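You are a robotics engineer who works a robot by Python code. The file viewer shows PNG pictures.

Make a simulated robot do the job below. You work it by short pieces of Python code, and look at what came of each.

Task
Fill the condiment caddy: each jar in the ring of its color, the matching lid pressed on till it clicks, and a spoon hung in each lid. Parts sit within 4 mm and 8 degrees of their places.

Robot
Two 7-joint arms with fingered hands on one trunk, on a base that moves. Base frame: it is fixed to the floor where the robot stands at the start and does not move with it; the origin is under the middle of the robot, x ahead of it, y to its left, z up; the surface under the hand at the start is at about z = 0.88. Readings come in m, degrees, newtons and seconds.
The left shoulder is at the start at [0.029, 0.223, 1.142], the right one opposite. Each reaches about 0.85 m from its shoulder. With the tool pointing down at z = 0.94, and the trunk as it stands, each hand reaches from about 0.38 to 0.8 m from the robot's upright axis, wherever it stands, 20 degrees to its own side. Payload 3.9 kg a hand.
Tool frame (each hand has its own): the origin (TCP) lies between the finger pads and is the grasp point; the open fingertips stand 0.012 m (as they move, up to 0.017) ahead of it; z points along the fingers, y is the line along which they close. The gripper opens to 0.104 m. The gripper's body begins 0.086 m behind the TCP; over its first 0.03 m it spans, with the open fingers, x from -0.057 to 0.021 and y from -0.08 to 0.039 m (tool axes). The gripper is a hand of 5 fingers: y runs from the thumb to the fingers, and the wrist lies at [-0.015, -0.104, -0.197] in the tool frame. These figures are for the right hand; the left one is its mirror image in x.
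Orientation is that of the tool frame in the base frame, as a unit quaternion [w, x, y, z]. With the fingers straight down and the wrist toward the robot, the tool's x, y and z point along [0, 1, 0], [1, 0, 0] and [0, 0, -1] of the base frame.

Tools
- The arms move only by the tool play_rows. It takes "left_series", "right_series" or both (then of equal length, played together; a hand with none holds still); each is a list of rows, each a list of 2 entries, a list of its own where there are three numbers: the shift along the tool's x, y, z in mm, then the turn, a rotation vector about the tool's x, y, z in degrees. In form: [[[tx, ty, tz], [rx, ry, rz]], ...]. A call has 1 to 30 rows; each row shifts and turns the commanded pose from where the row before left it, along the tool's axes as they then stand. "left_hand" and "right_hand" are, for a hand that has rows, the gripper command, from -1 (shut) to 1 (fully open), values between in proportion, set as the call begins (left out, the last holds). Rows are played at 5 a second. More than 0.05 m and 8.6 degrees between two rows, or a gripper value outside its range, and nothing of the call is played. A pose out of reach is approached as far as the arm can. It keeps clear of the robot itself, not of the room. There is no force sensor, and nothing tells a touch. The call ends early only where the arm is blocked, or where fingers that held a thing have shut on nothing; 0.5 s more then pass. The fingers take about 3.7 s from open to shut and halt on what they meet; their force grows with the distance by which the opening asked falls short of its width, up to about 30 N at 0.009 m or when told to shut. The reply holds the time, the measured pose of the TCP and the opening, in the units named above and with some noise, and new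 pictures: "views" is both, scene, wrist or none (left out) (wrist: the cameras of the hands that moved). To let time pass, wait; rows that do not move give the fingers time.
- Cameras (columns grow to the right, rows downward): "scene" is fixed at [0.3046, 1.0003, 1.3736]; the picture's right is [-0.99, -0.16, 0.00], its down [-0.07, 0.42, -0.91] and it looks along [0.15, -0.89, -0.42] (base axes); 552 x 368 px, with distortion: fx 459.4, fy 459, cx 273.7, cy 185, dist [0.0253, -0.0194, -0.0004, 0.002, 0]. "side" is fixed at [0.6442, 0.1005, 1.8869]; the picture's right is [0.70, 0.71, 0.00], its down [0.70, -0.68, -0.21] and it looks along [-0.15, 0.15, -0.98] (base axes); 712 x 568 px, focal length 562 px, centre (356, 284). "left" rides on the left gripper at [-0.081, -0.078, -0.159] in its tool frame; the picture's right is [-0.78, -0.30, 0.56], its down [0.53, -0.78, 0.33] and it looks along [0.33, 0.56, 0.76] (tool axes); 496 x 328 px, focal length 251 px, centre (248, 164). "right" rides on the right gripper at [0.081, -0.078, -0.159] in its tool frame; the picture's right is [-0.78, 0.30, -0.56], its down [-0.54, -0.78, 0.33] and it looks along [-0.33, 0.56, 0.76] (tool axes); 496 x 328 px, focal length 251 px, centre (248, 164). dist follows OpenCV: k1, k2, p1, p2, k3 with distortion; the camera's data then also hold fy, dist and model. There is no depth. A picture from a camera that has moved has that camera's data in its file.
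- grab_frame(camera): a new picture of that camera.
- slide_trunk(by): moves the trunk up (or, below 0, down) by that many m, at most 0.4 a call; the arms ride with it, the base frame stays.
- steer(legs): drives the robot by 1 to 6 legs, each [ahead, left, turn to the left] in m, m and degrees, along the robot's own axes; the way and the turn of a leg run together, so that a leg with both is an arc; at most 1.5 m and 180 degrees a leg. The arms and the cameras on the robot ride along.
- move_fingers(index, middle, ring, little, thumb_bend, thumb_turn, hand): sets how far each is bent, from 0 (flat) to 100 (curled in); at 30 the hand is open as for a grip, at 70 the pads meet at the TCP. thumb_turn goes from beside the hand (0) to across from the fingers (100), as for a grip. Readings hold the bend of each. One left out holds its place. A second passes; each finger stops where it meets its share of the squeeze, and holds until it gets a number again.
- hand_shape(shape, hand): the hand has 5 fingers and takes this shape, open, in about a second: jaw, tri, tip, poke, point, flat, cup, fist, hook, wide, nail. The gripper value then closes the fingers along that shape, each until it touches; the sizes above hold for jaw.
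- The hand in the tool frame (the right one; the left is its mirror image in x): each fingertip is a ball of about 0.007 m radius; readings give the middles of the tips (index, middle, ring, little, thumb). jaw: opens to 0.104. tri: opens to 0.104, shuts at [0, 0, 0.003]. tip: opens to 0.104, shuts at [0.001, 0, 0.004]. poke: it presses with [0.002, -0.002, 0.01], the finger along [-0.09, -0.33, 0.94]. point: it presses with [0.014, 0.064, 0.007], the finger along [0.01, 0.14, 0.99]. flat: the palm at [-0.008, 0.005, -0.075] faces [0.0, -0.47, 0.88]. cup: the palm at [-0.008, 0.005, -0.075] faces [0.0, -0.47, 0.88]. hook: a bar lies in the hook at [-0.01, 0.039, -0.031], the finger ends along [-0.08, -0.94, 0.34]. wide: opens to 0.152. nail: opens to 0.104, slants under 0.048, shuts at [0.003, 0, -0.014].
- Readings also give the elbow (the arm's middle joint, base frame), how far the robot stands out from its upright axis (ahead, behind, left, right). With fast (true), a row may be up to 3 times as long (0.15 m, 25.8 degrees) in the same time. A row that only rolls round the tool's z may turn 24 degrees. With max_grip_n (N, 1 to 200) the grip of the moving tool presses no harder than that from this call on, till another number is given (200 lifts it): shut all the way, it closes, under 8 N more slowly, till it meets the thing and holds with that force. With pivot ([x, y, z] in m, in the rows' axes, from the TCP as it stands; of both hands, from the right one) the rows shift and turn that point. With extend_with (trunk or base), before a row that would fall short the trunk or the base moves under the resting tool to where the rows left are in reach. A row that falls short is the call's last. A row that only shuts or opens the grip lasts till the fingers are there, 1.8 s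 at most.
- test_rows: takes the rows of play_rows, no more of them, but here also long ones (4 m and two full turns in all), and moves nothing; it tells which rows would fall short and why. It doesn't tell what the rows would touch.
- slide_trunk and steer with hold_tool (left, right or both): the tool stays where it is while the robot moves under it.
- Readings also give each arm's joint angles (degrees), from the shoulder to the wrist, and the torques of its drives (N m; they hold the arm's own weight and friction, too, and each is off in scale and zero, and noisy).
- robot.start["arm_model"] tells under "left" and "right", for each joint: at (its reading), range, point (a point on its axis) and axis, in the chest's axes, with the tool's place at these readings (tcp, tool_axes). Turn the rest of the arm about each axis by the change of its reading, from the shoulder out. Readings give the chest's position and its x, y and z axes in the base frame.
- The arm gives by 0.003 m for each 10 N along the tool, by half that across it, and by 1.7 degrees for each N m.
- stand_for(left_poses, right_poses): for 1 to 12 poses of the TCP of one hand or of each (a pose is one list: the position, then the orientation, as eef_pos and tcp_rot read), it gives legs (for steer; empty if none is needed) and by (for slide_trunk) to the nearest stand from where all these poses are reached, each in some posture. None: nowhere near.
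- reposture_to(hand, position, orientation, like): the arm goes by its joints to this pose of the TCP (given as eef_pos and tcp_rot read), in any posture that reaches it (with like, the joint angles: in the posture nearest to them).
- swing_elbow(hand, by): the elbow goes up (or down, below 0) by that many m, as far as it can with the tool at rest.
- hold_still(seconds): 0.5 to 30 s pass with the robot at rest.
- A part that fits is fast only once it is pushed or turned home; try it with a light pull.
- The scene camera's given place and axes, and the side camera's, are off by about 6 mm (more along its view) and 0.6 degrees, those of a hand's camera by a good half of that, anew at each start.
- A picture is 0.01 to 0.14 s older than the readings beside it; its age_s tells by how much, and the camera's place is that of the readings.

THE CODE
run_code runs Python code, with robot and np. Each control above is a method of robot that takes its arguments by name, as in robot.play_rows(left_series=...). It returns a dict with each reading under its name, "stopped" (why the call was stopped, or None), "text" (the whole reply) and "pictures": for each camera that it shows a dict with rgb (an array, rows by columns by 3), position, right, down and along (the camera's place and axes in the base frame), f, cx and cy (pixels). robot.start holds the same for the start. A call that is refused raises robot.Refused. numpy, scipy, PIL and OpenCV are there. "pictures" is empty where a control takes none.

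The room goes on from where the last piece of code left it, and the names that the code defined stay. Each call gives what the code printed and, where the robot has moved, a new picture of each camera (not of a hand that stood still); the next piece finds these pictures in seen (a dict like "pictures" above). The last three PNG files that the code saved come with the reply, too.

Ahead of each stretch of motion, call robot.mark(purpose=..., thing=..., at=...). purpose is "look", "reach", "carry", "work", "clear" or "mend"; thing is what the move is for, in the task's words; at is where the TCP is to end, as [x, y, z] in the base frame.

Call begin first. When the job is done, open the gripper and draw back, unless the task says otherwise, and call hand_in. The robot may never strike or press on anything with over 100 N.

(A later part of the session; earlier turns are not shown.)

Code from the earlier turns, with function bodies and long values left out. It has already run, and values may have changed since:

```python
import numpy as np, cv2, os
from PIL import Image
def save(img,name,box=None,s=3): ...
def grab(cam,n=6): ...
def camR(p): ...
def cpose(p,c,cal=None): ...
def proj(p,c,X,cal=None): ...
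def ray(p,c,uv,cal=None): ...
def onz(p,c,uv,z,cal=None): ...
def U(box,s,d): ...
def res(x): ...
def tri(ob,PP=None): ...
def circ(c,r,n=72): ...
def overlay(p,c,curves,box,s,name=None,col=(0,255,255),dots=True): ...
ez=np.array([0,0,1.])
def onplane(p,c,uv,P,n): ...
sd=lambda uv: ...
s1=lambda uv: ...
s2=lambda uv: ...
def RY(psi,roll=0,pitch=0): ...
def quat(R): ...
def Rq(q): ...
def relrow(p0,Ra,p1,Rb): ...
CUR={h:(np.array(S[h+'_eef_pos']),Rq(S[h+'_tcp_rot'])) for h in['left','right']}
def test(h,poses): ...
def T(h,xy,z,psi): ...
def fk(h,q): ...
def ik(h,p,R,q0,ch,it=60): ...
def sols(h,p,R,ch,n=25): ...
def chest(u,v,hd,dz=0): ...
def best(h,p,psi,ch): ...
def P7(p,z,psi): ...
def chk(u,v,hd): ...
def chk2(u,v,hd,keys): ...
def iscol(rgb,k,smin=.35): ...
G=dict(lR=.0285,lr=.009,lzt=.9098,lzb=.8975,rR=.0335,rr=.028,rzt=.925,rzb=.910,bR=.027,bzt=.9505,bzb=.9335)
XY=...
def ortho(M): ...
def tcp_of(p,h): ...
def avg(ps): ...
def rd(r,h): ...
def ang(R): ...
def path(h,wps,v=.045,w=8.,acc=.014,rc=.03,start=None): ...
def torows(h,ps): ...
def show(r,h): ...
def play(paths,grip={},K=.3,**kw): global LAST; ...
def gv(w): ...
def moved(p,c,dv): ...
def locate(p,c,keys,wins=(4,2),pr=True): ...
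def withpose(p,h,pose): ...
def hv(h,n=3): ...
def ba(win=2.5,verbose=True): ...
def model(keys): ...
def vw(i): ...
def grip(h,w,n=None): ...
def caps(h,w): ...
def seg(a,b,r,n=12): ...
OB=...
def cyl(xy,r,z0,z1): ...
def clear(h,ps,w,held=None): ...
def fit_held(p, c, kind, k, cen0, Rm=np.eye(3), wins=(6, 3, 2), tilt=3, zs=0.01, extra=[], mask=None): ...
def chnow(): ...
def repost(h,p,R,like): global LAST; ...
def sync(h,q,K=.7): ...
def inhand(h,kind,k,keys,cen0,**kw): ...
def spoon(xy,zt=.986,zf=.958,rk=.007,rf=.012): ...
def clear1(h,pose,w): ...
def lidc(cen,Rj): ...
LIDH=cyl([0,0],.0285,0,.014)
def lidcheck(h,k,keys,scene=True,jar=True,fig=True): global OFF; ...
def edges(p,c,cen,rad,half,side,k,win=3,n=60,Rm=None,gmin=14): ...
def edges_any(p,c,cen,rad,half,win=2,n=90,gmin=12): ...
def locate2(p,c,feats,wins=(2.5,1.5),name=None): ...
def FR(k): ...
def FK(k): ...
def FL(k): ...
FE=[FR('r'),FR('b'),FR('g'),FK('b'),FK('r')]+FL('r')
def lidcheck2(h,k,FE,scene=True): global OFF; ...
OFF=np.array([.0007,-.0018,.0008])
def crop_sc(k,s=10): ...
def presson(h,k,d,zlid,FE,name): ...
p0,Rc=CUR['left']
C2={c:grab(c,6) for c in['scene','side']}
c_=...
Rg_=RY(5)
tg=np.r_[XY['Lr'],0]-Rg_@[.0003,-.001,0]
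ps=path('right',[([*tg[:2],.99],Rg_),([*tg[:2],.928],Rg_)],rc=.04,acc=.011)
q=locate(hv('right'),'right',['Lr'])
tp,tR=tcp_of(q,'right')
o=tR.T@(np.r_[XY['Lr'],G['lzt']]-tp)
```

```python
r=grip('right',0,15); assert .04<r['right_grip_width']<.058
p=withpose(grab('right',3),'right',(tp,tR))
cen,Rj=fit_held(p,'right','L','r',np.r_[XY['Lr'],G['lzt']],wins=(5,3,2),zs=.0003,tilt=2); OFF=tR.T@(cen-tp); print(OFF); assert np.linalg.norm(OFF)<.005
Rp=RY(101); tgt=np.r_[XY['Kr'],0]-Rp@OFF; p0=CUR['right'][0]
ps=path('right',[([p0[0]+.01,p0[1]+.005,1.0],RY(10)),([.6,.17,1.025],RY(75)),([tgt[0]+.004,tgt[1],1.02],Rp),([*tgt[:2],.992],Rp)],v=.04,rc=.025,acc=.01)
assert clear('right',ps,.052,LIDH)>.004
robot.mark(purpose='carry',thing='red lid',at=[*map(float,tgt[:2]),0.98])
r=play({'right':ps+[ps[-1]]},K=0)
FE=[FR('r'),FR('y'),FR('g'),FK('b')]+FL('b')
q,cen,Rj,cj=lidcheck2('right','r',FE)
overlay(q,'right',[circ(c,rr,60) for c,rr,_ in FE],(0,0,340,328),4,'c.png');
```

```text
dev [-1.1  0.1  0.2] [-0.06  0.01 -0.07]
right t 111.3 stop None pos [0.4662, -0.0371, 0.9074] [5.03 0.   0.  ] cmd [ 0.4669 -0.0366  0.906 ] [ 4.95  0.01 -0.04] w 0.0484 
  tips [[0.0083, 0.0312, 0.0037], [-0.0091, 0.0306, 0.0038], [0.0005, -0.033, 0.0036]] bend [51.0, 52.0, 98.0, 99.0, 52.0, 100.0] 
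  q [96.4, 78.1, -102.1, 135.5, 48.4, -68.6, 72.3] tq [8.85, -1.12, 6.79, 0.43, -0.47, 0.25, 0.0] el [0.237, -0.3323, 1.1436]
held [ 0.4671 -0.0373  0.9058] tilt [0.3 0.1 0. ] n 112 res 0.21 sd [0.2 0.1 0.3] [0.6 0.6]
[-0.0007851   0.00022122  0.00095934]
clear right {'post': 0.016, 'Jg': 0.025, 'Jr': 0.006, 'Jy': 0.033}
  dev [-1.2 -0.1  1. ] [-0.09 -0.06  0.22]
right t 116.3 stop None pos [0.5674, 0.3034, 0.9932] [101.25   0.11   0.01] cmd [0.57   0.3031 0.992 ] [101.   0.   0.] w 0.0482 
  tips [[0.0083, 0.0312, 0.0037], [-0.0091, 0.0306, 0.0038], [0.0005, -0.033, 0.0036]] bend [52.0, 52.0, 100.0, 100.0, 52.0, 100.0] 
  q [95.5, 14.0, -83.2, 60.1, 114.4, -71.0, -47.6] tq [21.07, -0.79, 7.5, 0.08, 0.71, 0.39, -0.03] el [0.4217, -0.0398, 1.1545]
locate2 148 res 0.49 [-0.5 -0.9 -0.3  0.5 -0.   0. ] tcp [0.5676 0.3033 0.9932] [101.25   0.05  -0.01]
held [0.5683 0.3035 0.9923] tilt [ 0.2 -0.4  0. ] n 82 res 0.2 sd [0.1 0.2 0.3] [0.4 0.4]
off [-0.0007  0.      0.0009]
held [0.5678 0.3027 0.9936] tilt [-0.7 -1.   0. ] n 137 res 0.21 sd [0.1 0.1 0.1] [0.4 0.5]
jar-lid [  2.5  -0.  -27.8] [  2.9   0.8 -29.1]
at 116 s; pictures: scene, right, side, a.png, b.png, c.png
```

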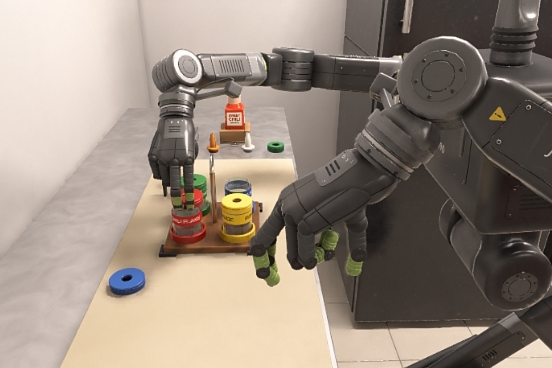

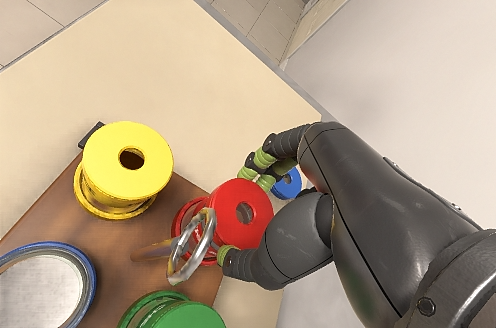

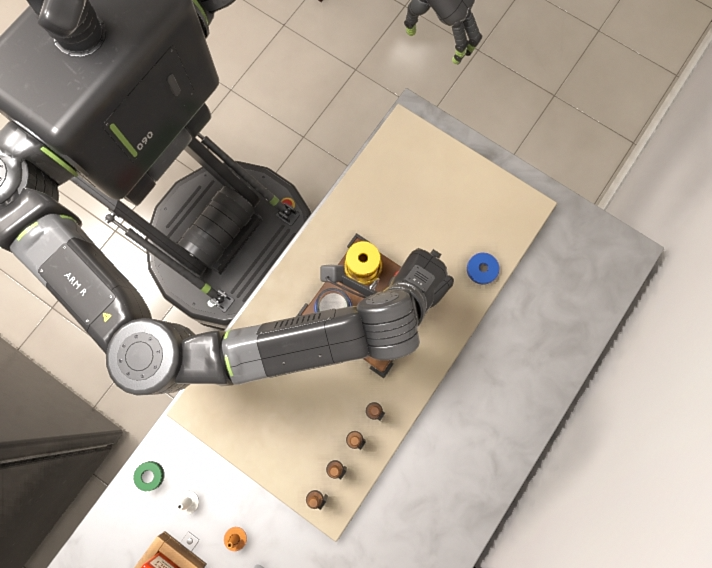

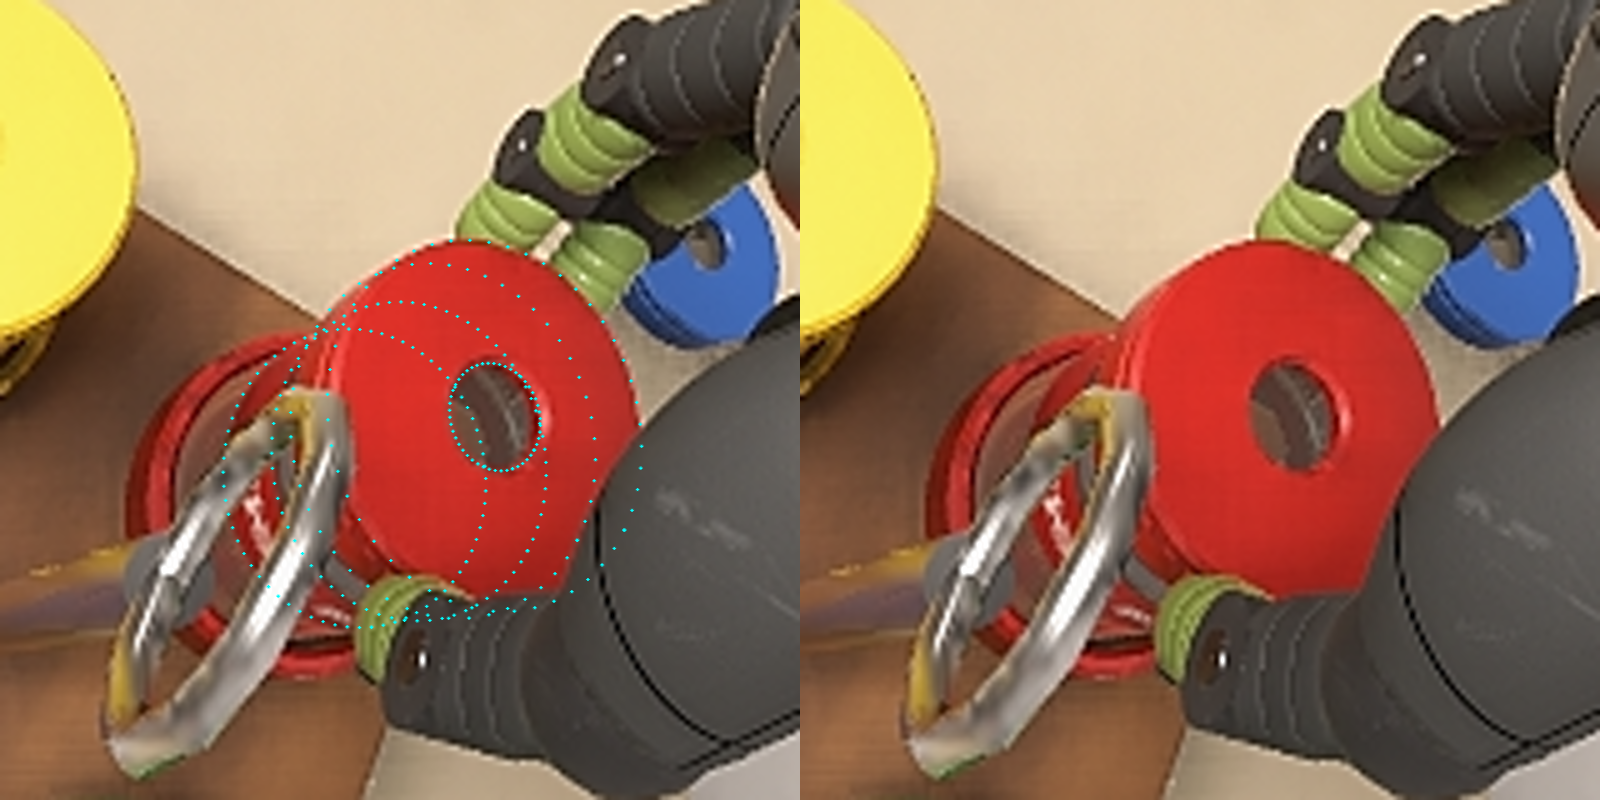

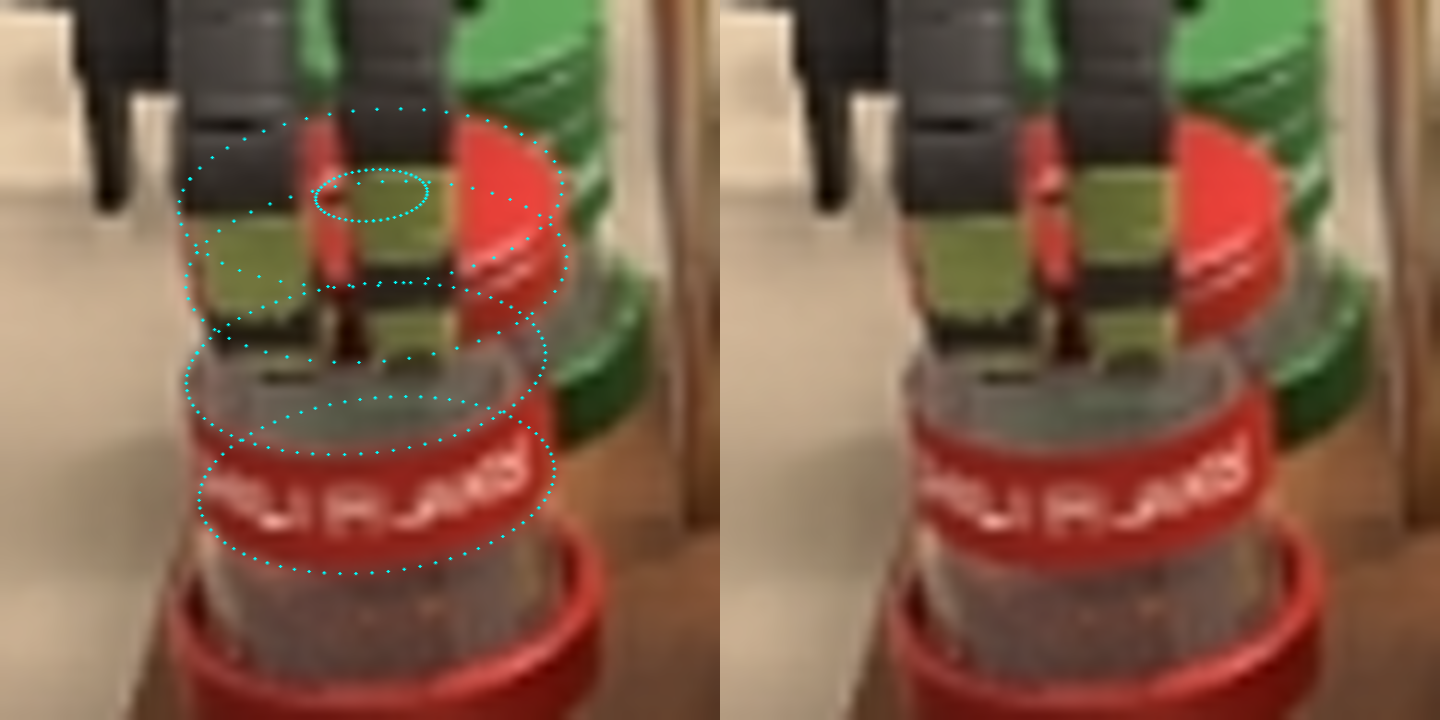

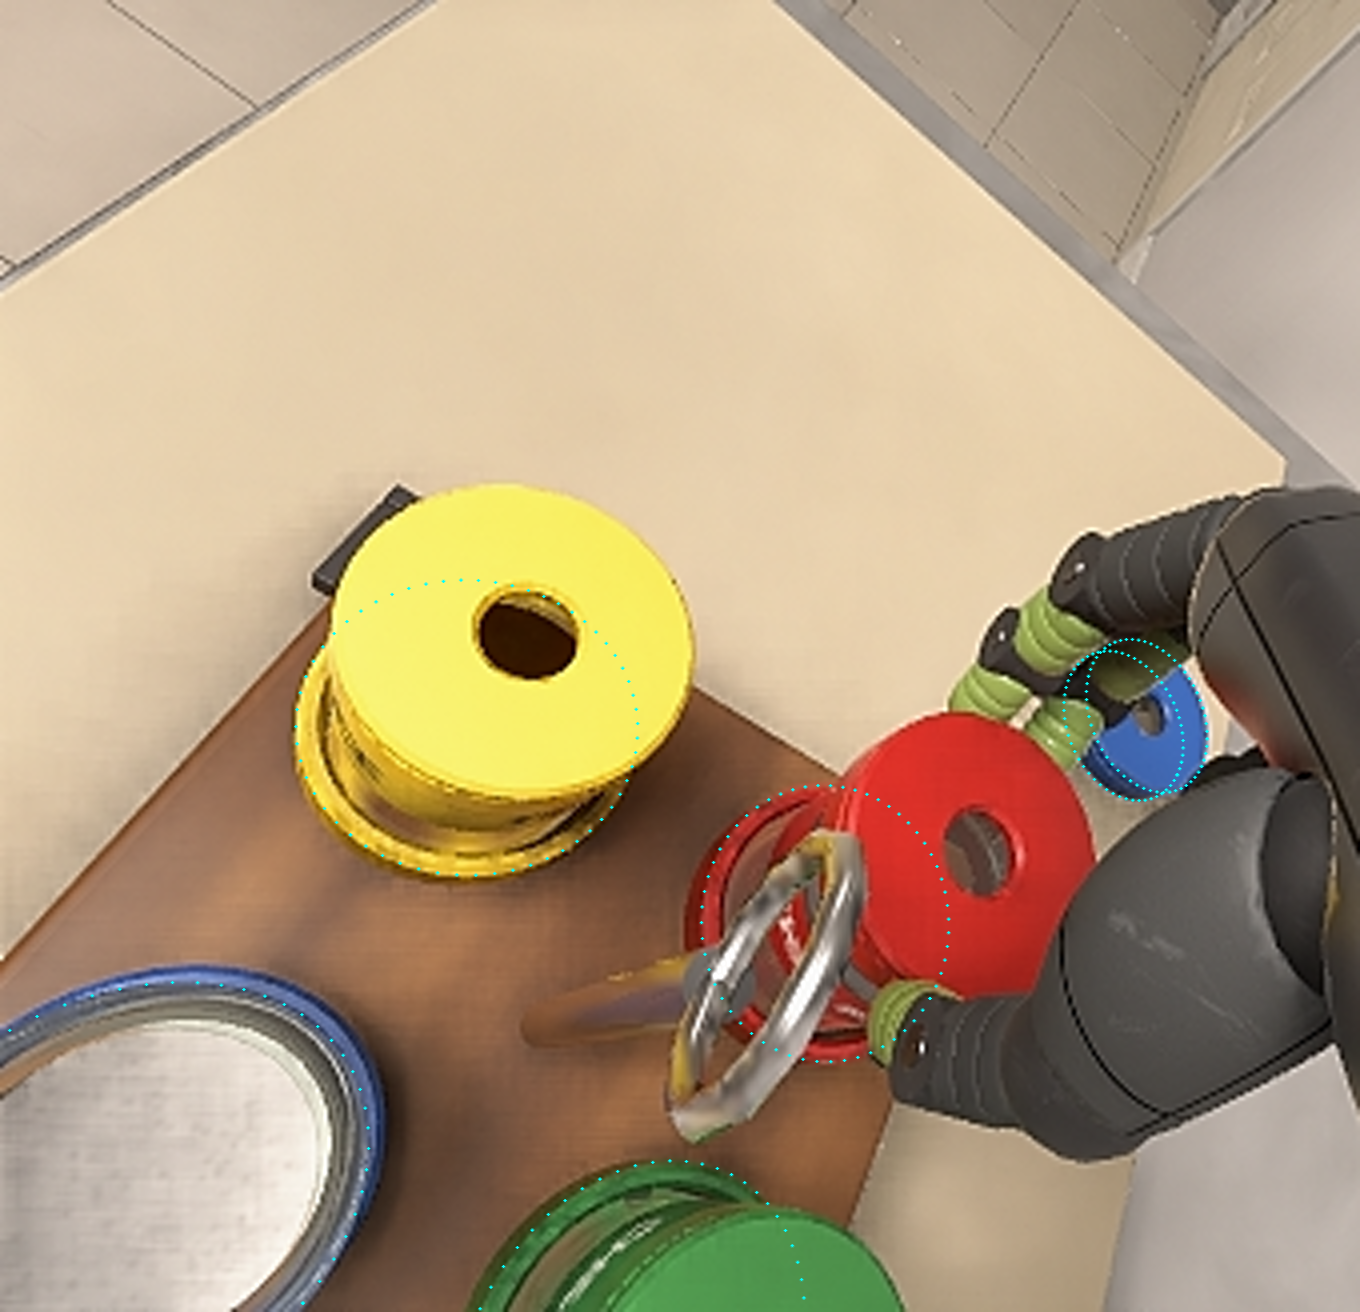

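```python
def FB(k): return (np.r_[XY['R'+k],G['rzb']],G['rR'],1)
FE=[FR('r'),FR('y'),FR('g'),FR('b'),FB('y'),FB('r')]+FL('b')
q=locate2(hv('right'),'right',FE)
c_,R_=fit_held(q,'right','L','y',np.array([.481,.284,.9795]),wins=(4,2,1.5),tilt=.3,zs=.0005,extra=[(C2['scene'],'scene')]); XY['Ky']=c_[:2]
p0,Rc=CUR['right']
play({'right':path('right',[(p0+[.0018,.0002,-.0048],Rc)],v=.003,acc=.002)})
q,cen,Rj,cj=lidcheck2('right','r',FE); sync('right',q,1)
```

```text
locate2 180 res 0.39 [-0.6 -1.  -0.2  0.3 -0.1  0.2] tcp [0.5676 0.3034 0.9931] [101.22   0.07  -0.01]
held [0.4811 0.2834 0.9797] tilt [0. 0. 0.] n 142 res 0.41 sd [0.1 0.1 0.2] [0.3 0.3]
  dev [-1.4 -1.   0.2] [-0.14  0.06  0.23]
right t 117.3 stop None pos [0.5702, 0.302, 0.9885] [101.25   0.1    0.13] cmd [0.5714 0.303  0.9873] [101.07   0.04   0.03] w 0.0472 
  tips [[0.0076, 0.0311, 0.0046], [-0.0079, 0.0312, 0.0044], [0.0013, -0.0329, 0.0028]] bend [51.0, 52.0, 100.0, 100.0, 52.0, 100.0] 
  q [94.9, 13.9, -83.2, 59.6, 114.2, -70.9, -48.3] tq [20.37, -0.79, 7.24, 0.19, 0.6, 0.41, -0.04] el [0.4201, -0.0353, 1.1487]
locate2 201 res 0.42 [-0.1 -0.7  0.2 -0.1 -0.1  0.3] tcp [0.5699 0.3028 0.9874] [101.21   0.13   0.11]
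held [0.5702 0.3028 0.9863] tilt [-0.5 -0.1  0. ] n 83 res 0.23 sd [0.1 0.2 0.3] [0.3 0.4]
off [-0.0003 -0.      0.0011]
held [0.5698 0.3022 0.9874] tilt [-1.4 -0.5  0. ] n 139 res 0.21 sd [0.1 0.1 0.2] [0.4 0.5]
jar-lid [  0.6   0.6 -21.8] [  0.9   1.2 -22.9]
sync [-1.5 -0.2  0.1]
at 117 s; pictures: scene, right, side, a.png, b.png
```

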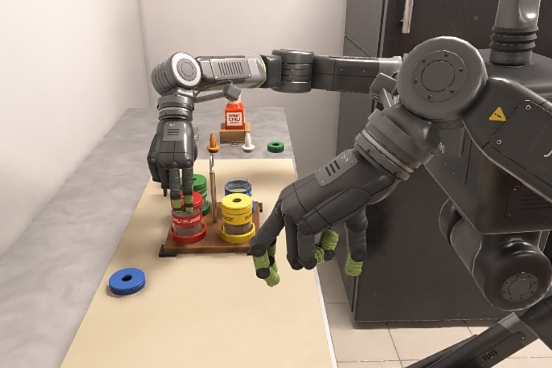

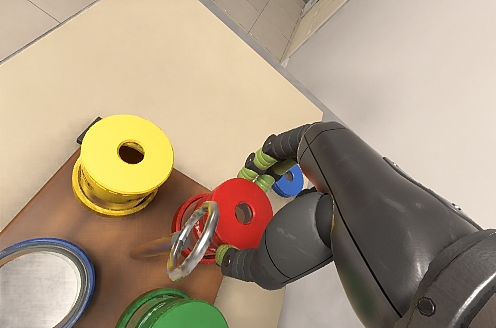

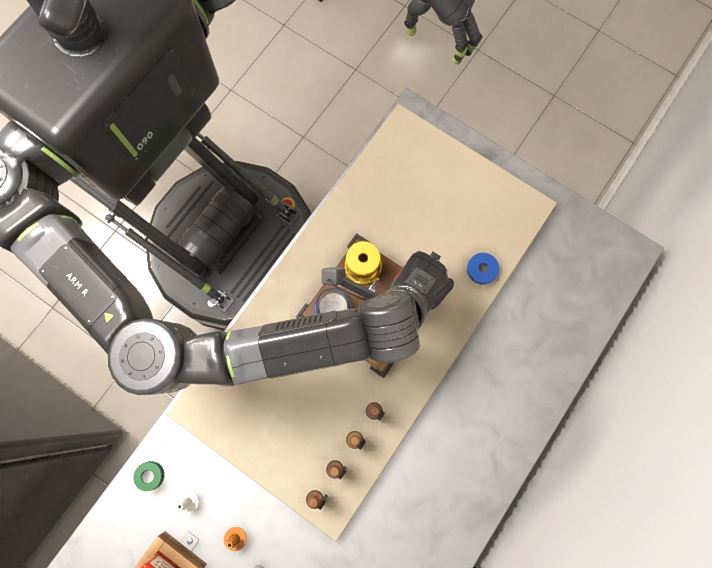

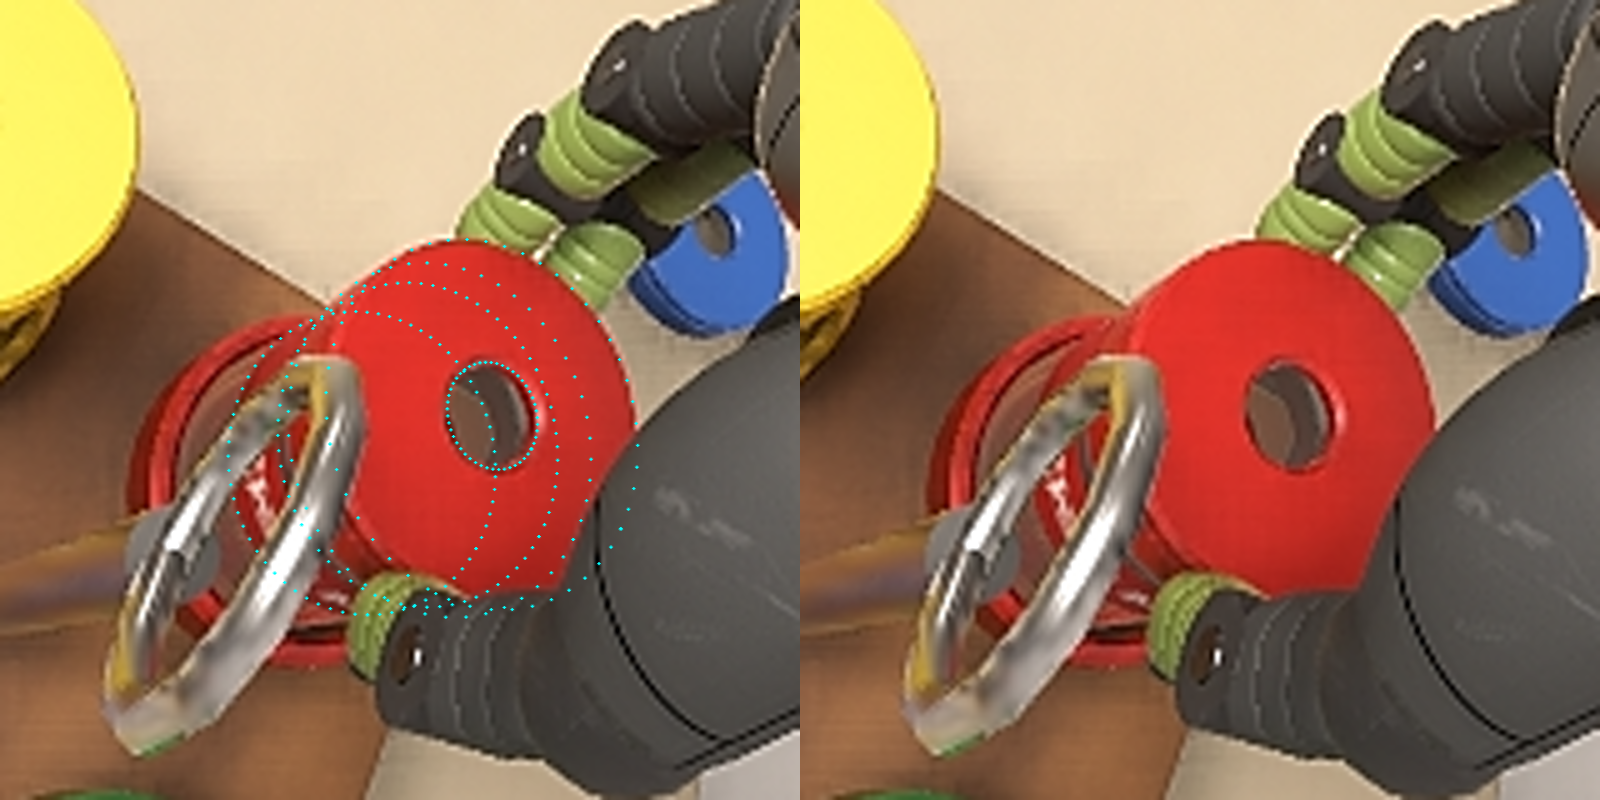

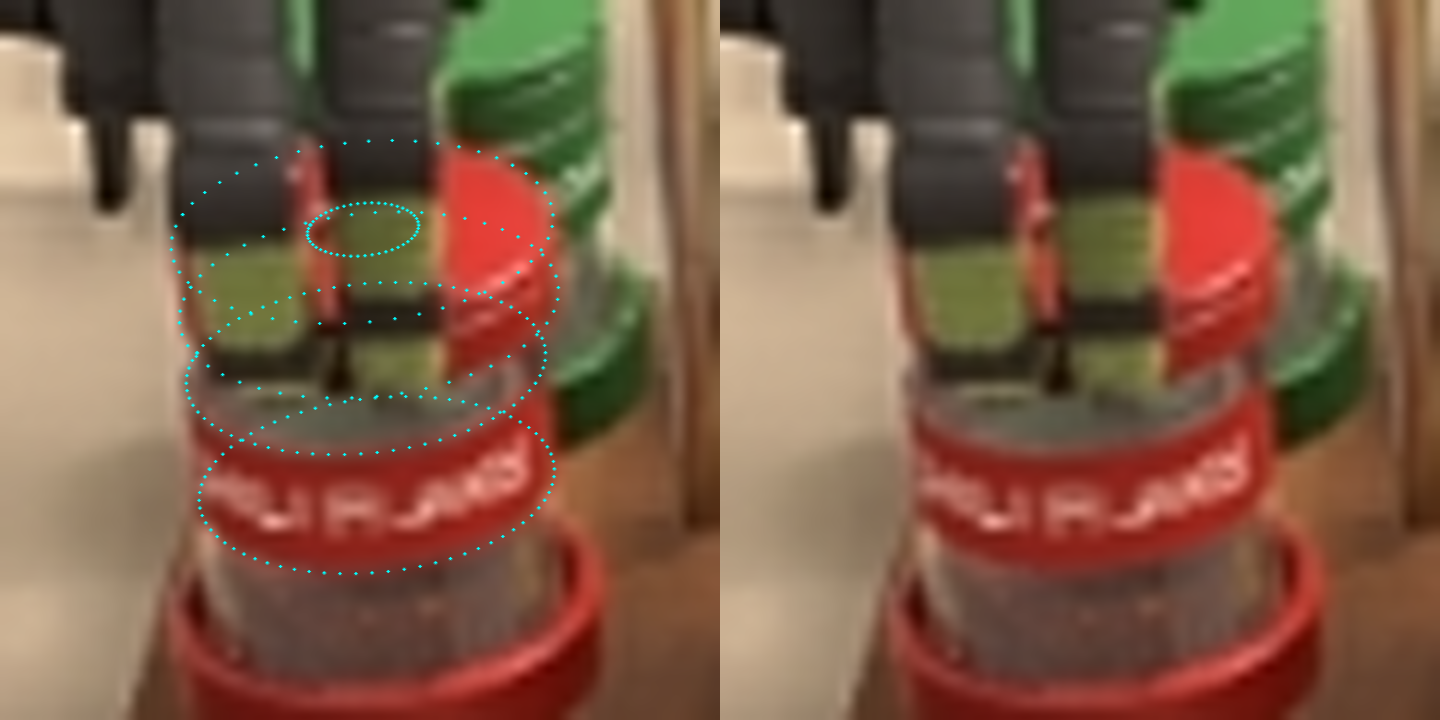

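```python
OFF=np.array([-.0003,0,.0008])
q=presson('right','r',[.0005,.0007],.9868,FE,'red lid')
```

```text
dev [ 2.2 -0.1  1.3] [-0.01 -0.16  0.11]
right t 118.7 stop None pos [0.5723, 0.3034, 0.9801] [101.25   0.11   0.01] cmd [0.5704 0.3035 0.9786] [101.14   0.09   0.07] w 0.0421 
  tips [[0.0098, 0.0309, 0.0045], [-0.0079, 0.0312, 0.0044], [0.0002, -0.032, 0.0034]] bend [52.0, 52.0, 100.0, 100.0, 55.0, 100.0] 
  q [94.1, 13.7, -83.1, 59.1, 113.8, -70.5, -48.8] tq [19.02, -0.75, 6.56, 0.58, 0.33, 0.5, -0.02] el [0.4205, -0.0359, 1.1483]
locate2 188 res 0.41 [-0.6 -1.1 -0.8 -0.   0.   0.5] tcp [0.5712 0.3033 0.9805] [101.21   0.11  -0.06]
held [0.5721 0.3038 0.9798] tilt [-0.8  0.5  0. ] n 75 res 0.19 sd [0.2 0.3 0.4] [0.5 0.5]
  dev [1.4 1.1 8.4] [ 0.35 -0.36 -0.  ]
right t 119.8 stop None pos [0.5723, 0.3044, 0.9789] [101.25  -0.19  -0.36] cmd [0.5704 0.3035 0.9696] [101.14   0.09   0.07] w 0.0422 
  tips [[0.0089, 0.0302, 0.0037], [-0.0085, 0.0305, 0.0044], [0.0002, -0.032, 0.0034]] bend [52.0, 52.0, 100.0, 100.0, 55.0, 100.0] 
  q [93.6, 13.6, -82.9, 59.1, 113.4, -70.1, -49.0] tq [12.45, -1.8, 2.0, 0.32, -0.37, -0.13, -0.17] el [0.421, -0.0355, 1.1465]
locate2 183 res 0.38 [-0.9 -0.5 -0.8  0.  -0.2  0.3] tcp [0.5706 0.304  0.9782] [101.12  -0.19  -0.33]
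  dev [ 1.7  0.6 -1.5] [-0.06 -0.14  0.22]
right t 120.9 stop None pos [0.571, 0.3042, 0.9833] [101.48   0.24  -0.09] cmd [0.5704 0.3035 0.9846] [101.14   0.09   0.07] w 0.0431 
  tips [[0.0097, 0.0308, 0.0041], [-0.0087, 0.031, 0.004], [-0.0011, -0.0333, 0.0028]] bend [52.0, 52.0, 100.0, 100.0, 55.0, 100.0] 
  q [95.3, 13.7, -84.5, 59.2, 115.3, -70.1, -48.8] tq [21.79, -0.66, 7.83, 0.38, 0.74, 0.52, 0.06] el [0.4188, -0.0381, 1.1508]
locate2 190 res 0.42 [-0.8 -0.9 -0.4 -0.4  0.   0.8] tcp [0.571  0.304  0.9831] [101.26   0.16  -0.03]
at 121 s; pictures: scene, right, side, b.png, a.png
```

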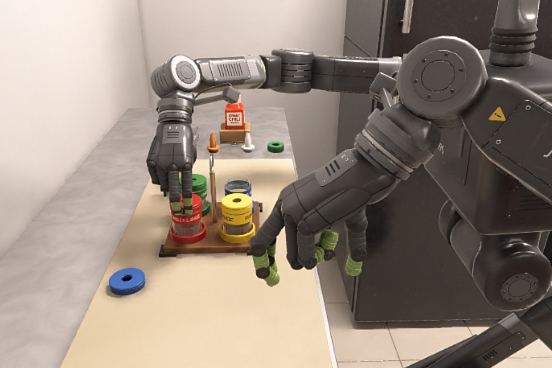

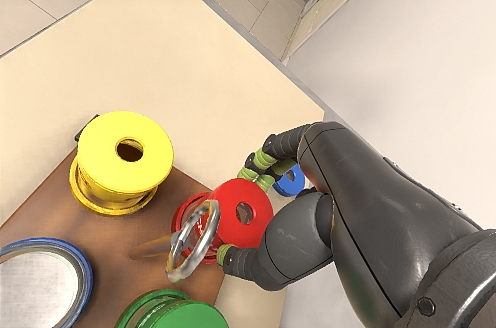

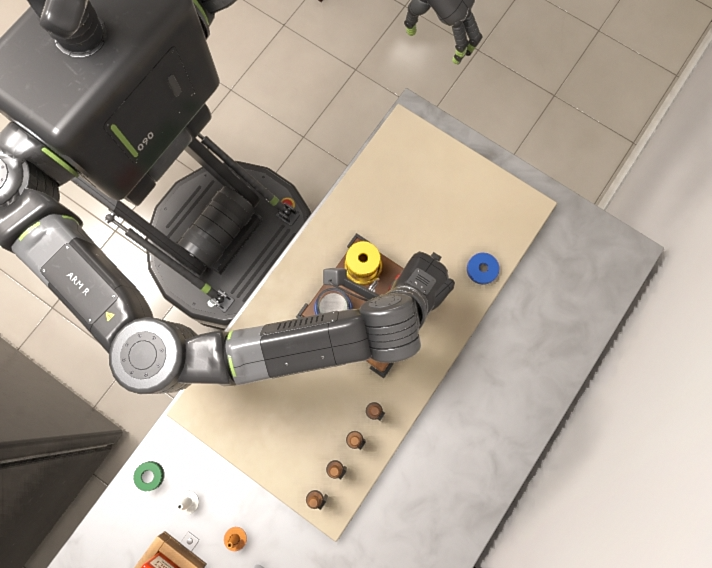

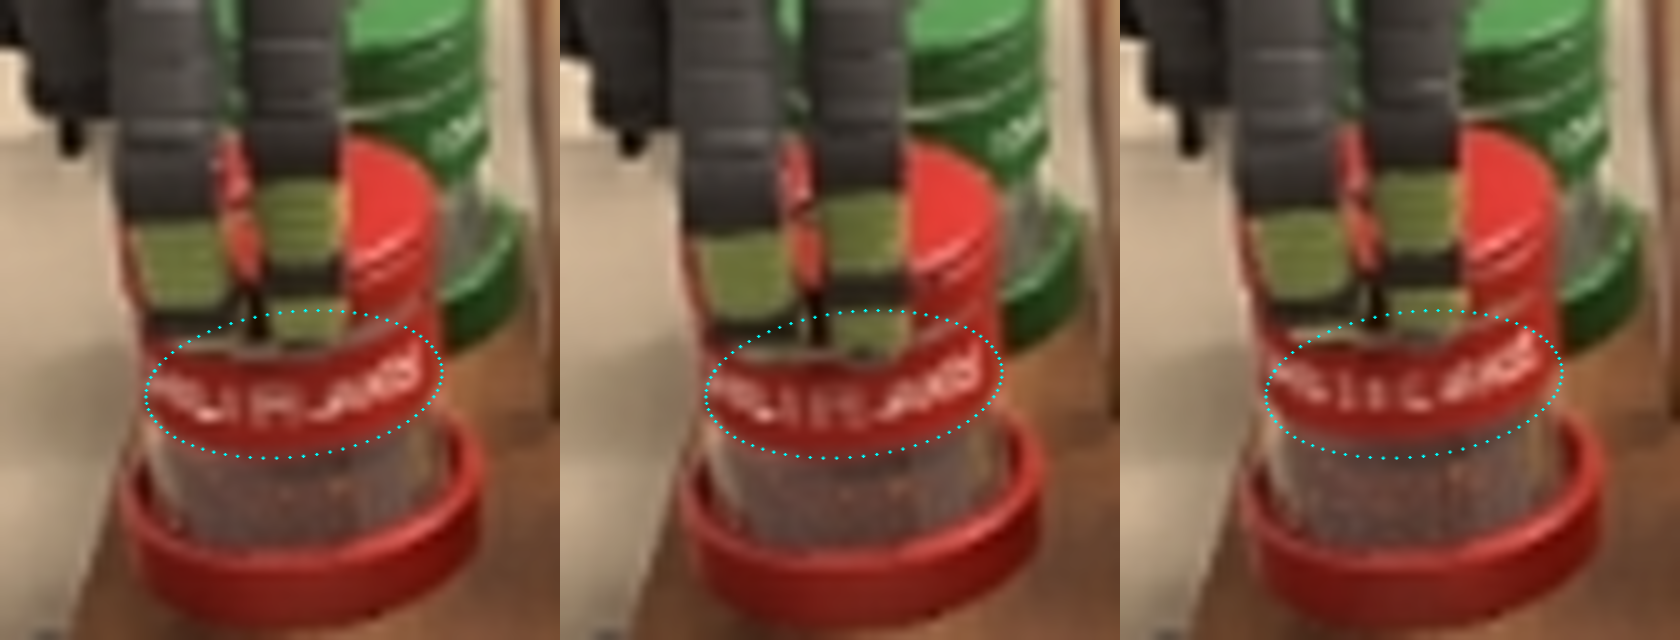

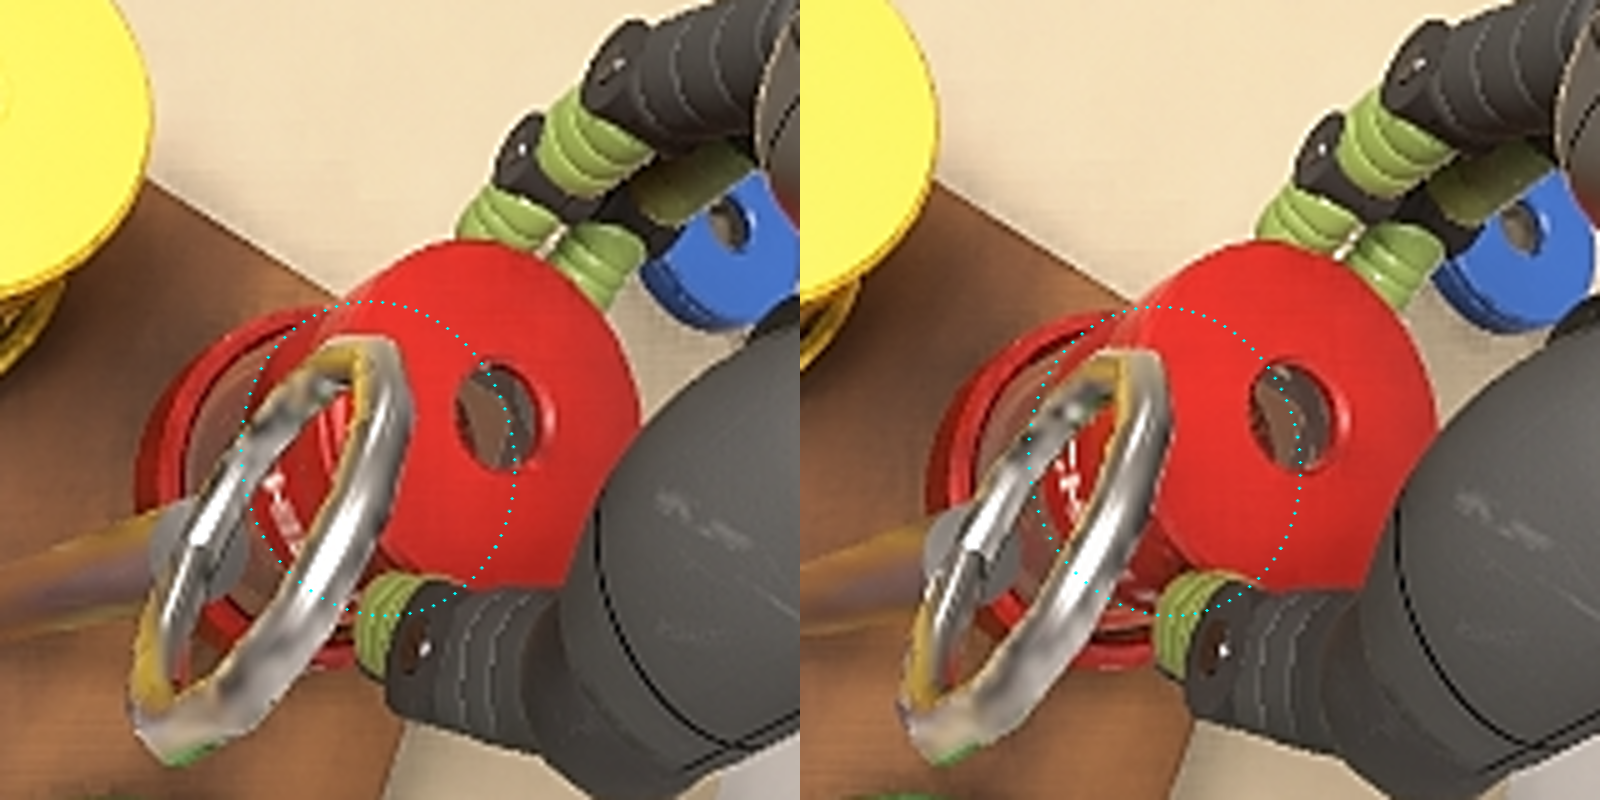

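```python
def armclear(h,q,ch):
    x,Q,pts,axs=fk(h,q); W=pts@ch[1].T+ch[0]
    L=np.linspace(W[4],W[5],30); return round(float((np.linalg.norm(L[:,None]-OB['post'][None,:,:3],axis=2)-OB['post'][None,:,3]).min()-.04),3),W[3].round(3)
ch=chnow()
for psi in(20,30,40):
    for dq in(0,20):
        qq,e,el=ik('right',[*XY['Lb'],.906],RY(psi),[89,-13,-86+dq,34,66-dq,-55,28],ch); print(psi,qq.round(),round(e,4),armclear('right',qq,ch))
p0,Rc=CUR['right']
play({'right':[(p0+[0,-.0006*i,-z],Rc) for i,z in((1,.0025),(2,.0047))]},K=.5)
p0,Rc=CUR['right']; Rg_=RY(30); tg=np.r_[XY['Lb'],0]-Rg_@[0,-.0005,0]
robot.mark(purpose='clear',thing='red lid',at=list(map(float,p0)))
grip('right',.073)
OB['Jr']=cyl(XY['Kr'],.0285,.91,.98)
ps=path('right',[([p0[0]+.002,p0[1],1.02],Rc),([.605,.385,1.025],RY(70)),([*tg[:2],.99],Rg_),([*tg[:2],.932],Rg_)],rc=.02,acc=.011)
clear('right',ps,.074); print(robot.test_rows(right_series=torows('right',ps+[(np.r_[tg[:2],.905],Rg_)]))['text'])
```

```text
20 [ 90. -18. -90.  31.  60. -60.  48.] 0.0001 (0.042, array([0.37 , 0.138, 1.118]))
20 [ 84. -19. -71.  31.  41. -65.  43.] 0.0002 (0.036, array([0.365, 0.141, 1.095]))
30 [ 89. -16. -88.  33.  64. -57.  36.] 0.0001 (0.03, array([0.378, 0.124, 1.115]))
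30 [ 83. -17. -69.  34.  46. -62.  32.] 0.0001 (0.024, array([0.373, 0.128, 1.09 ]))
40 [ 88. -14. -85.  33.  68. -54.  22.] 0.0002 (0.02, array([0.383, 0.117, 1.111]))
40 [ 83. -15. -67.  33.  51. -59.  18.] 0.0002 (0.014, array([0.377, 0.121, 1.088]))
  dev [1.  1.  0.5] [-0.   -0.16  0.18]
right t 121.8 stop None pos [0.5712, 0.3031, 0.9818] [101.48   0.13  -0.1 ] cmd [0.5709 0.3028 0.9801] [101.23   0.1   -0.01] w 0.0437 
  tips [[0.0097, 0.0308, 0.0041], [-0.0087, 0.031, 0.004], [-0.0011, -0.0333, 0.0028]] bend [52.0, 52.0, 100.0, 100.0, 55.0, 100.0] 
  q [94.9, 14.1, -84.5, 59.8, 115.0, -69.8, -48.8] tq [20.33, -0.02, 7.01, 0.53, 0.58, 0.46, 0.05] el [0.423, -0.0377, 1.1487]
  dev [ 0.4  0.4 -0.2] [-0.09 -0.07  0.11]
right t 123.3 stop None pos [0.5711, 0.303, 0.9814] [101.48   0.24  -0.09] cmd [0.5711 0.3029 0.9801] [101.26   0.13  -0.03] w 0.0742 
  tips [[0.0091, 0.0445, 0.0043], [-0.009, 0.0444, 0.0039], [0.0002, -0.0452, 0.0032]] bend [41.0, 42.0, 96.0, 96.0, 42.0, 99.0] 
  q [94.9, 14.0, -84.5, 59.7, 115.0, -69.9, -48.8] tq [20.73, -0.39, 7.29, 0.51, 0.62, 0.49, 0.01] el [0.423, -0.0377, 1.1487]
clear right {'post': 0.021, 'Jg': 0.012, 'Jr': 0.007}
every row is in reach
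right fingertips at the last pose, as now bent (base frame): [[0.667, 0.469, 0.901], [0.676, 0.453, 0.901], [0.639, 0.414, 0.961], [0.644, 0.404, 0.967], [0.594, 0.417, 0.902]]
at 123 s; pictures: scene, right, side
```

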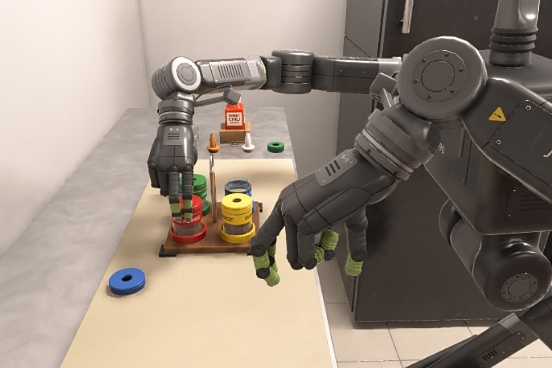

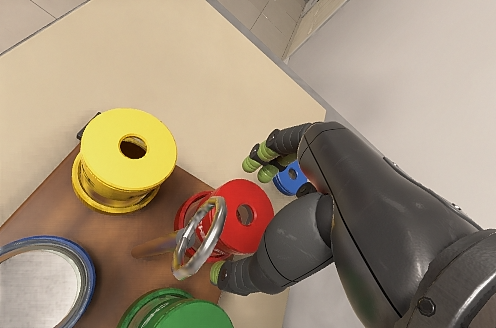

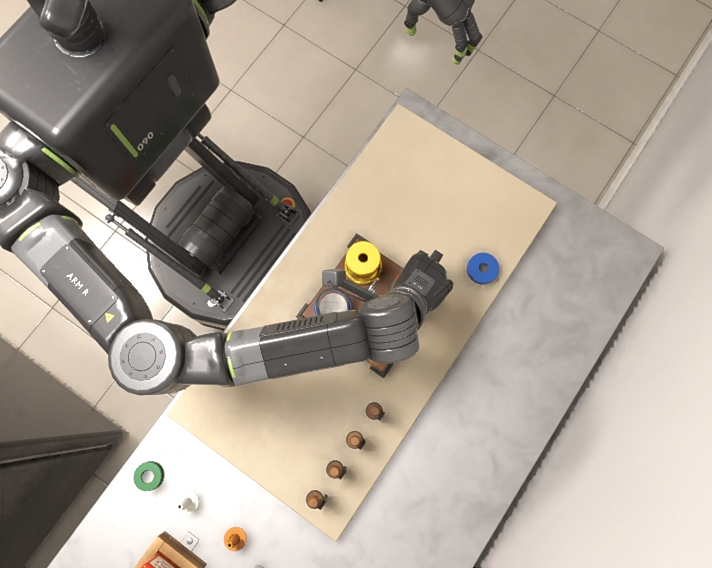

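```python
robot.mark(purpose='reach',thing='blue lid',at=[*map(float,tg[:2]),.906])
r=play({'right':ps},{'right':gv(.076)})
print(armclear('right',r['right_joint angles'],chnow()))
q=locate(hv('right'),'right',['Lb']); sync('right',q,.3)
tp,tR=tcp_of(q,'right'); o=tR.T@(np.r_[XY['Lb'],G['lzt']]-tp); print(o)
```

```text
dev [1.9 1.1 0.5] [-0.04 -0.05  0.09]
right t 126.7 stop None pos [0.634, 0.4406, 0.9338] [30.16  0.    0.  ] cmd [0.6328 0.4403 0.9322] [30.03 -0.01 -0.02] w 0.0757 
  tips [[0.008, 0.0446, 0.0041], [-0.0094, 0.0446, 0.0036], [0.0003, -0.0464, 0.0032]] bend [41.0, 41.0, 95.0, 96.0, 41.0, 99.0] 
  q [93.9, -15.1, -94.2, 33.9, 72.9, -56.2, 36.0] tq [20.84, 0.04, 4.14, -0.19, -0.3, 0.72, 0.05] el [0.3777, 0.1217, 1.1425]
(0.053, array([0.38 , 0.123, 1.143]))
locate 79 res 0.41 [ 1.  -0.1 -2.1 -0.   0.2 -0. ] tcp [0.6335 0.4407 0.9348] [30.08 -0.03 -0.08]
sync [0.7 0.4 2.6]
[ 0.00005975 -0.00194661  0.02900637]
at 127 s; pictures: scene, right, side
```

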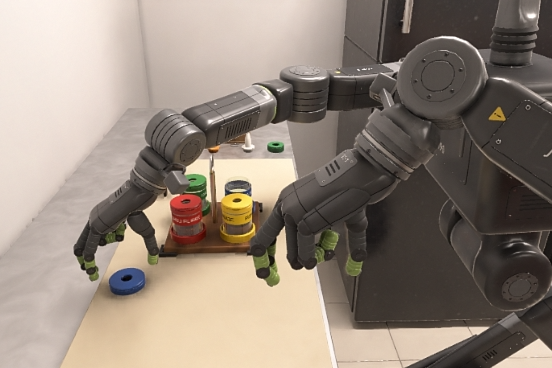

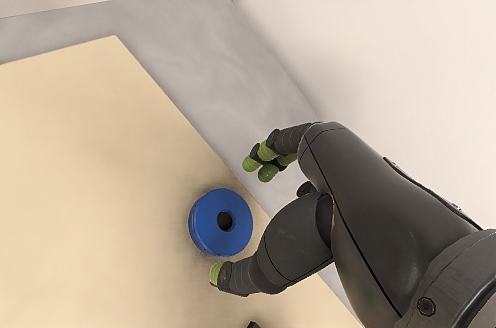

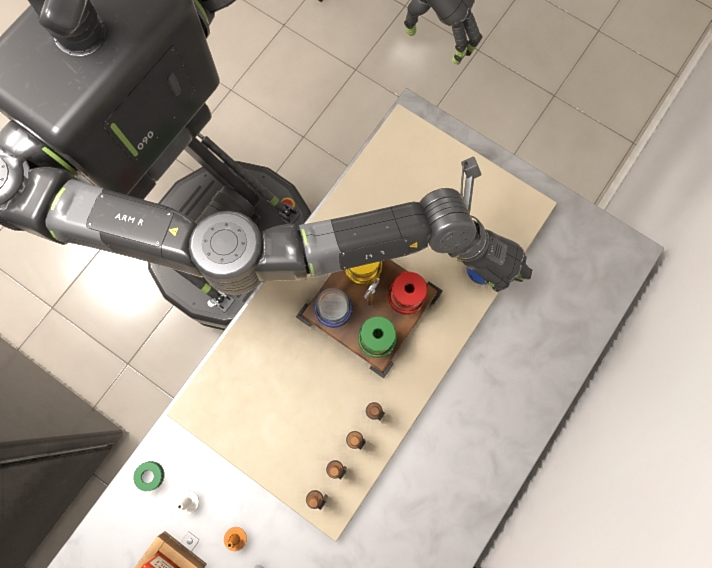

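```python
C3={c:grab(c,6) for c in['scene','side']}
c_,R_=fit_held(C3['scene'],'scene','L','r',np.r_[XY['Kr'],.9795],wins=(2,1.5),tilt=1,zs=.003,extra=[(C3['side'],'side')]); XY['Kr']=c_[:2]
play({'right':path('right',[([*tg[:2],.9058],Rg_)],v=.012,acc=.006)},{'right':gv(.068)})
q=locate(hv('right'),'right',['Lb']); tp,tR=tcp_of(q,'right'); o=tR.T@(np.r_[XY['Lb'],G['lzt']]-tp); print(o)
assert np.linalg.norm(o[:2])<.004 and abs(o[2])<.0027
r=grip('right',0,15); assert .04<r['right_grip_width']<.058
p=withpose(grab('right',3),'right',(tp,tR))
cen,Rj=fit_held(p,'right','L','b',np.r_[XY['Lb'],G['lzt']],wins=(5,3,2),zs=.0003,tilt=2); OFF=tR.T@(cen-tp); print(OFF); assert np.linalg.norm(OFF)<.005
Rp=RY(-22); tgt=np.r_[XY['Kb'],0]-Rp@OFF; p0=CUR['right'][0]
ps=path('right',[([p0[0]-.012,p0[1]-.012,1.03],Rg_),([.56,.335,1.105],RY(18)),([tgt[0]-.006,tgt[1]-.005,1.1],RY(-18)),([*tgt[:2],.992],Rp)],v=.04,rc=.025,acc=.01)
assert clear('right',ps,.052,LIDH)>.004
robot.mark(purpose='carry',thing='blue lid',at=[*map(float,tgt[:2]),0.98])
r=play({'right':ps+[ps[-1]]},K=0)
def FM(k): return (np.r_[XY['K'+k],.9795],G['lR'],-1)
FE=[FR('b'),FR('y'),FB('g'),FB('r'),FB('b'),FM('y'),FM('r'),FM('g')]
q,cen,Rj,cj=lidcheck2('right','b',FE)
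overlay(q,'right',[circ(c,rr,60) for c,rr,_ in FE],(0,0,340,328),4,'c.png');
```

```text
held [0.5716 0.3016 0.9796] tilt [-1.4  0.4  0. ] n 181 res 0.27 sd [0.1 0.2 0.2] [0.6 0.5]
  dev [ 0.3 -1.6 -0.2] [-0.01 -0.23  0.05]
right t 127.9 stop None pos [0.6327, 0.4375, 0.9059] [30.16 -0.16 -0.04] cmd [0.6324 0.4395 0.9057] [30.01 -0.06 -0.04] w 0.0684 
  tips [[0.0092, 0.041, 0.0034], [-0.0087, 0.0414, 0.0036], [-0.0003, -0.0425, 0.0037]] bend [44.0, 44.0, 95.0, 96.0, 44.0, 99.0] 
  q [91.2, -14.5, -95.2, 35.1, 70.5, -54.2, 37.9] tq [19.26, -0.63, 4.06, -0.05, -0.16, 0.45, 0.04] el [0.3815, 0.1208, 1.1277]
locate 58 res 0.36 [-0.3 -0.2 -0.7  0.  -0.1 -0. ] tcp [0.632  0.4388 0.906 ] [30.05 -0.2  -0.12]
[0.00092413 0.00034216 0.00021471]
  dev [ 0.2 -1.2  0. ] [-0.04 -0.03  0.03]
right t 129.6 stop None pos [0.6326, 0.4374, 0.9061] [30.16  0.    0.  ] cmd [0.6324 0.4391 0.9057] [30.02 -0.06 -0.05] w 0.0479 
  tips [[0.0088, 0.0309, 0.004], [-0.0084, 0.0303, 0.0043], [0.0007, -0.0328, 0.0029]] bend [51.0, 53.0, 98.0, 99.0, 52.0, 100.0] 
  q [91.2, -14.6, -95.1, 34.8, 70.7, -54.2, 37.6] tq [20.01, -1.08, 4.29, -0.05, -0.21, 0.53, 0.02] el [0.3822, 0.1203, 1.1267]
held [0.6309 0.4398 0.9056] tilt [0.8 0.6 0. ] n 117 res 0.39 sd [0.2 0.1 0.3] [0.7 0.4]
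[ 0.00149456 -0.00044656  0.0004035 ]
clear right {'post': 0.027, 'Jb': 0.006, 'Jg': 0.024, 'Jy': 0.038}
  dev [-0.7  2.6 -0.4] [-0.21  0.02  0.1 ]
right t 133.6 stop None pos [0.4982, 0.1947, 0.9922] [-21.86  -0.03  -0.16] cmd [0.4993 0.193  0.992 ] [-22.   0.   0.] w 0.0474 
  tips [[0.0088, 0.0309, 0.004], [-0.0084, 0.0303, 0.0043], [0.0007, -0.0328, 0.0029]] bend [51.0, 53.0, 100.0, 100.0, 52.0, 100.0] 
  q [113.6, 20.9, -103.3, 108.9, 73.2, -96.2, 118.0] tq [16.1, 0.44, 6.79, -1.52, -0.62, -0.37, 0.04] el [0.4013, -0.08, 1.243]
locate2 332 res 0.29 [0.8 0.1 0.7 0.1 0.4 0.6] tcp [0.4989 0.1945 0.9915] [-21.96  -0.12  -0.19]
held [0.499  0.1965 0.991 ] tilt [-0.2  0.2  0. ] n 92 res 0.22 sd [0.1 0.2 0.3] [0.3 0.4]
off [ 0.0019 -0.0006  0.0005]
held [0.4986 0.1972 0.9923] tilt [0.2 0.5 0. ] n 181 res 0.25 sd [0.1 0.2 0.2] [0.3 0.4]
jar-lid [  0.4  -2.  -26.5] [  0.9  -2.7 -27.8]
at 134 s; pictures: scene, right, side, a.png, b.png, c.png
```

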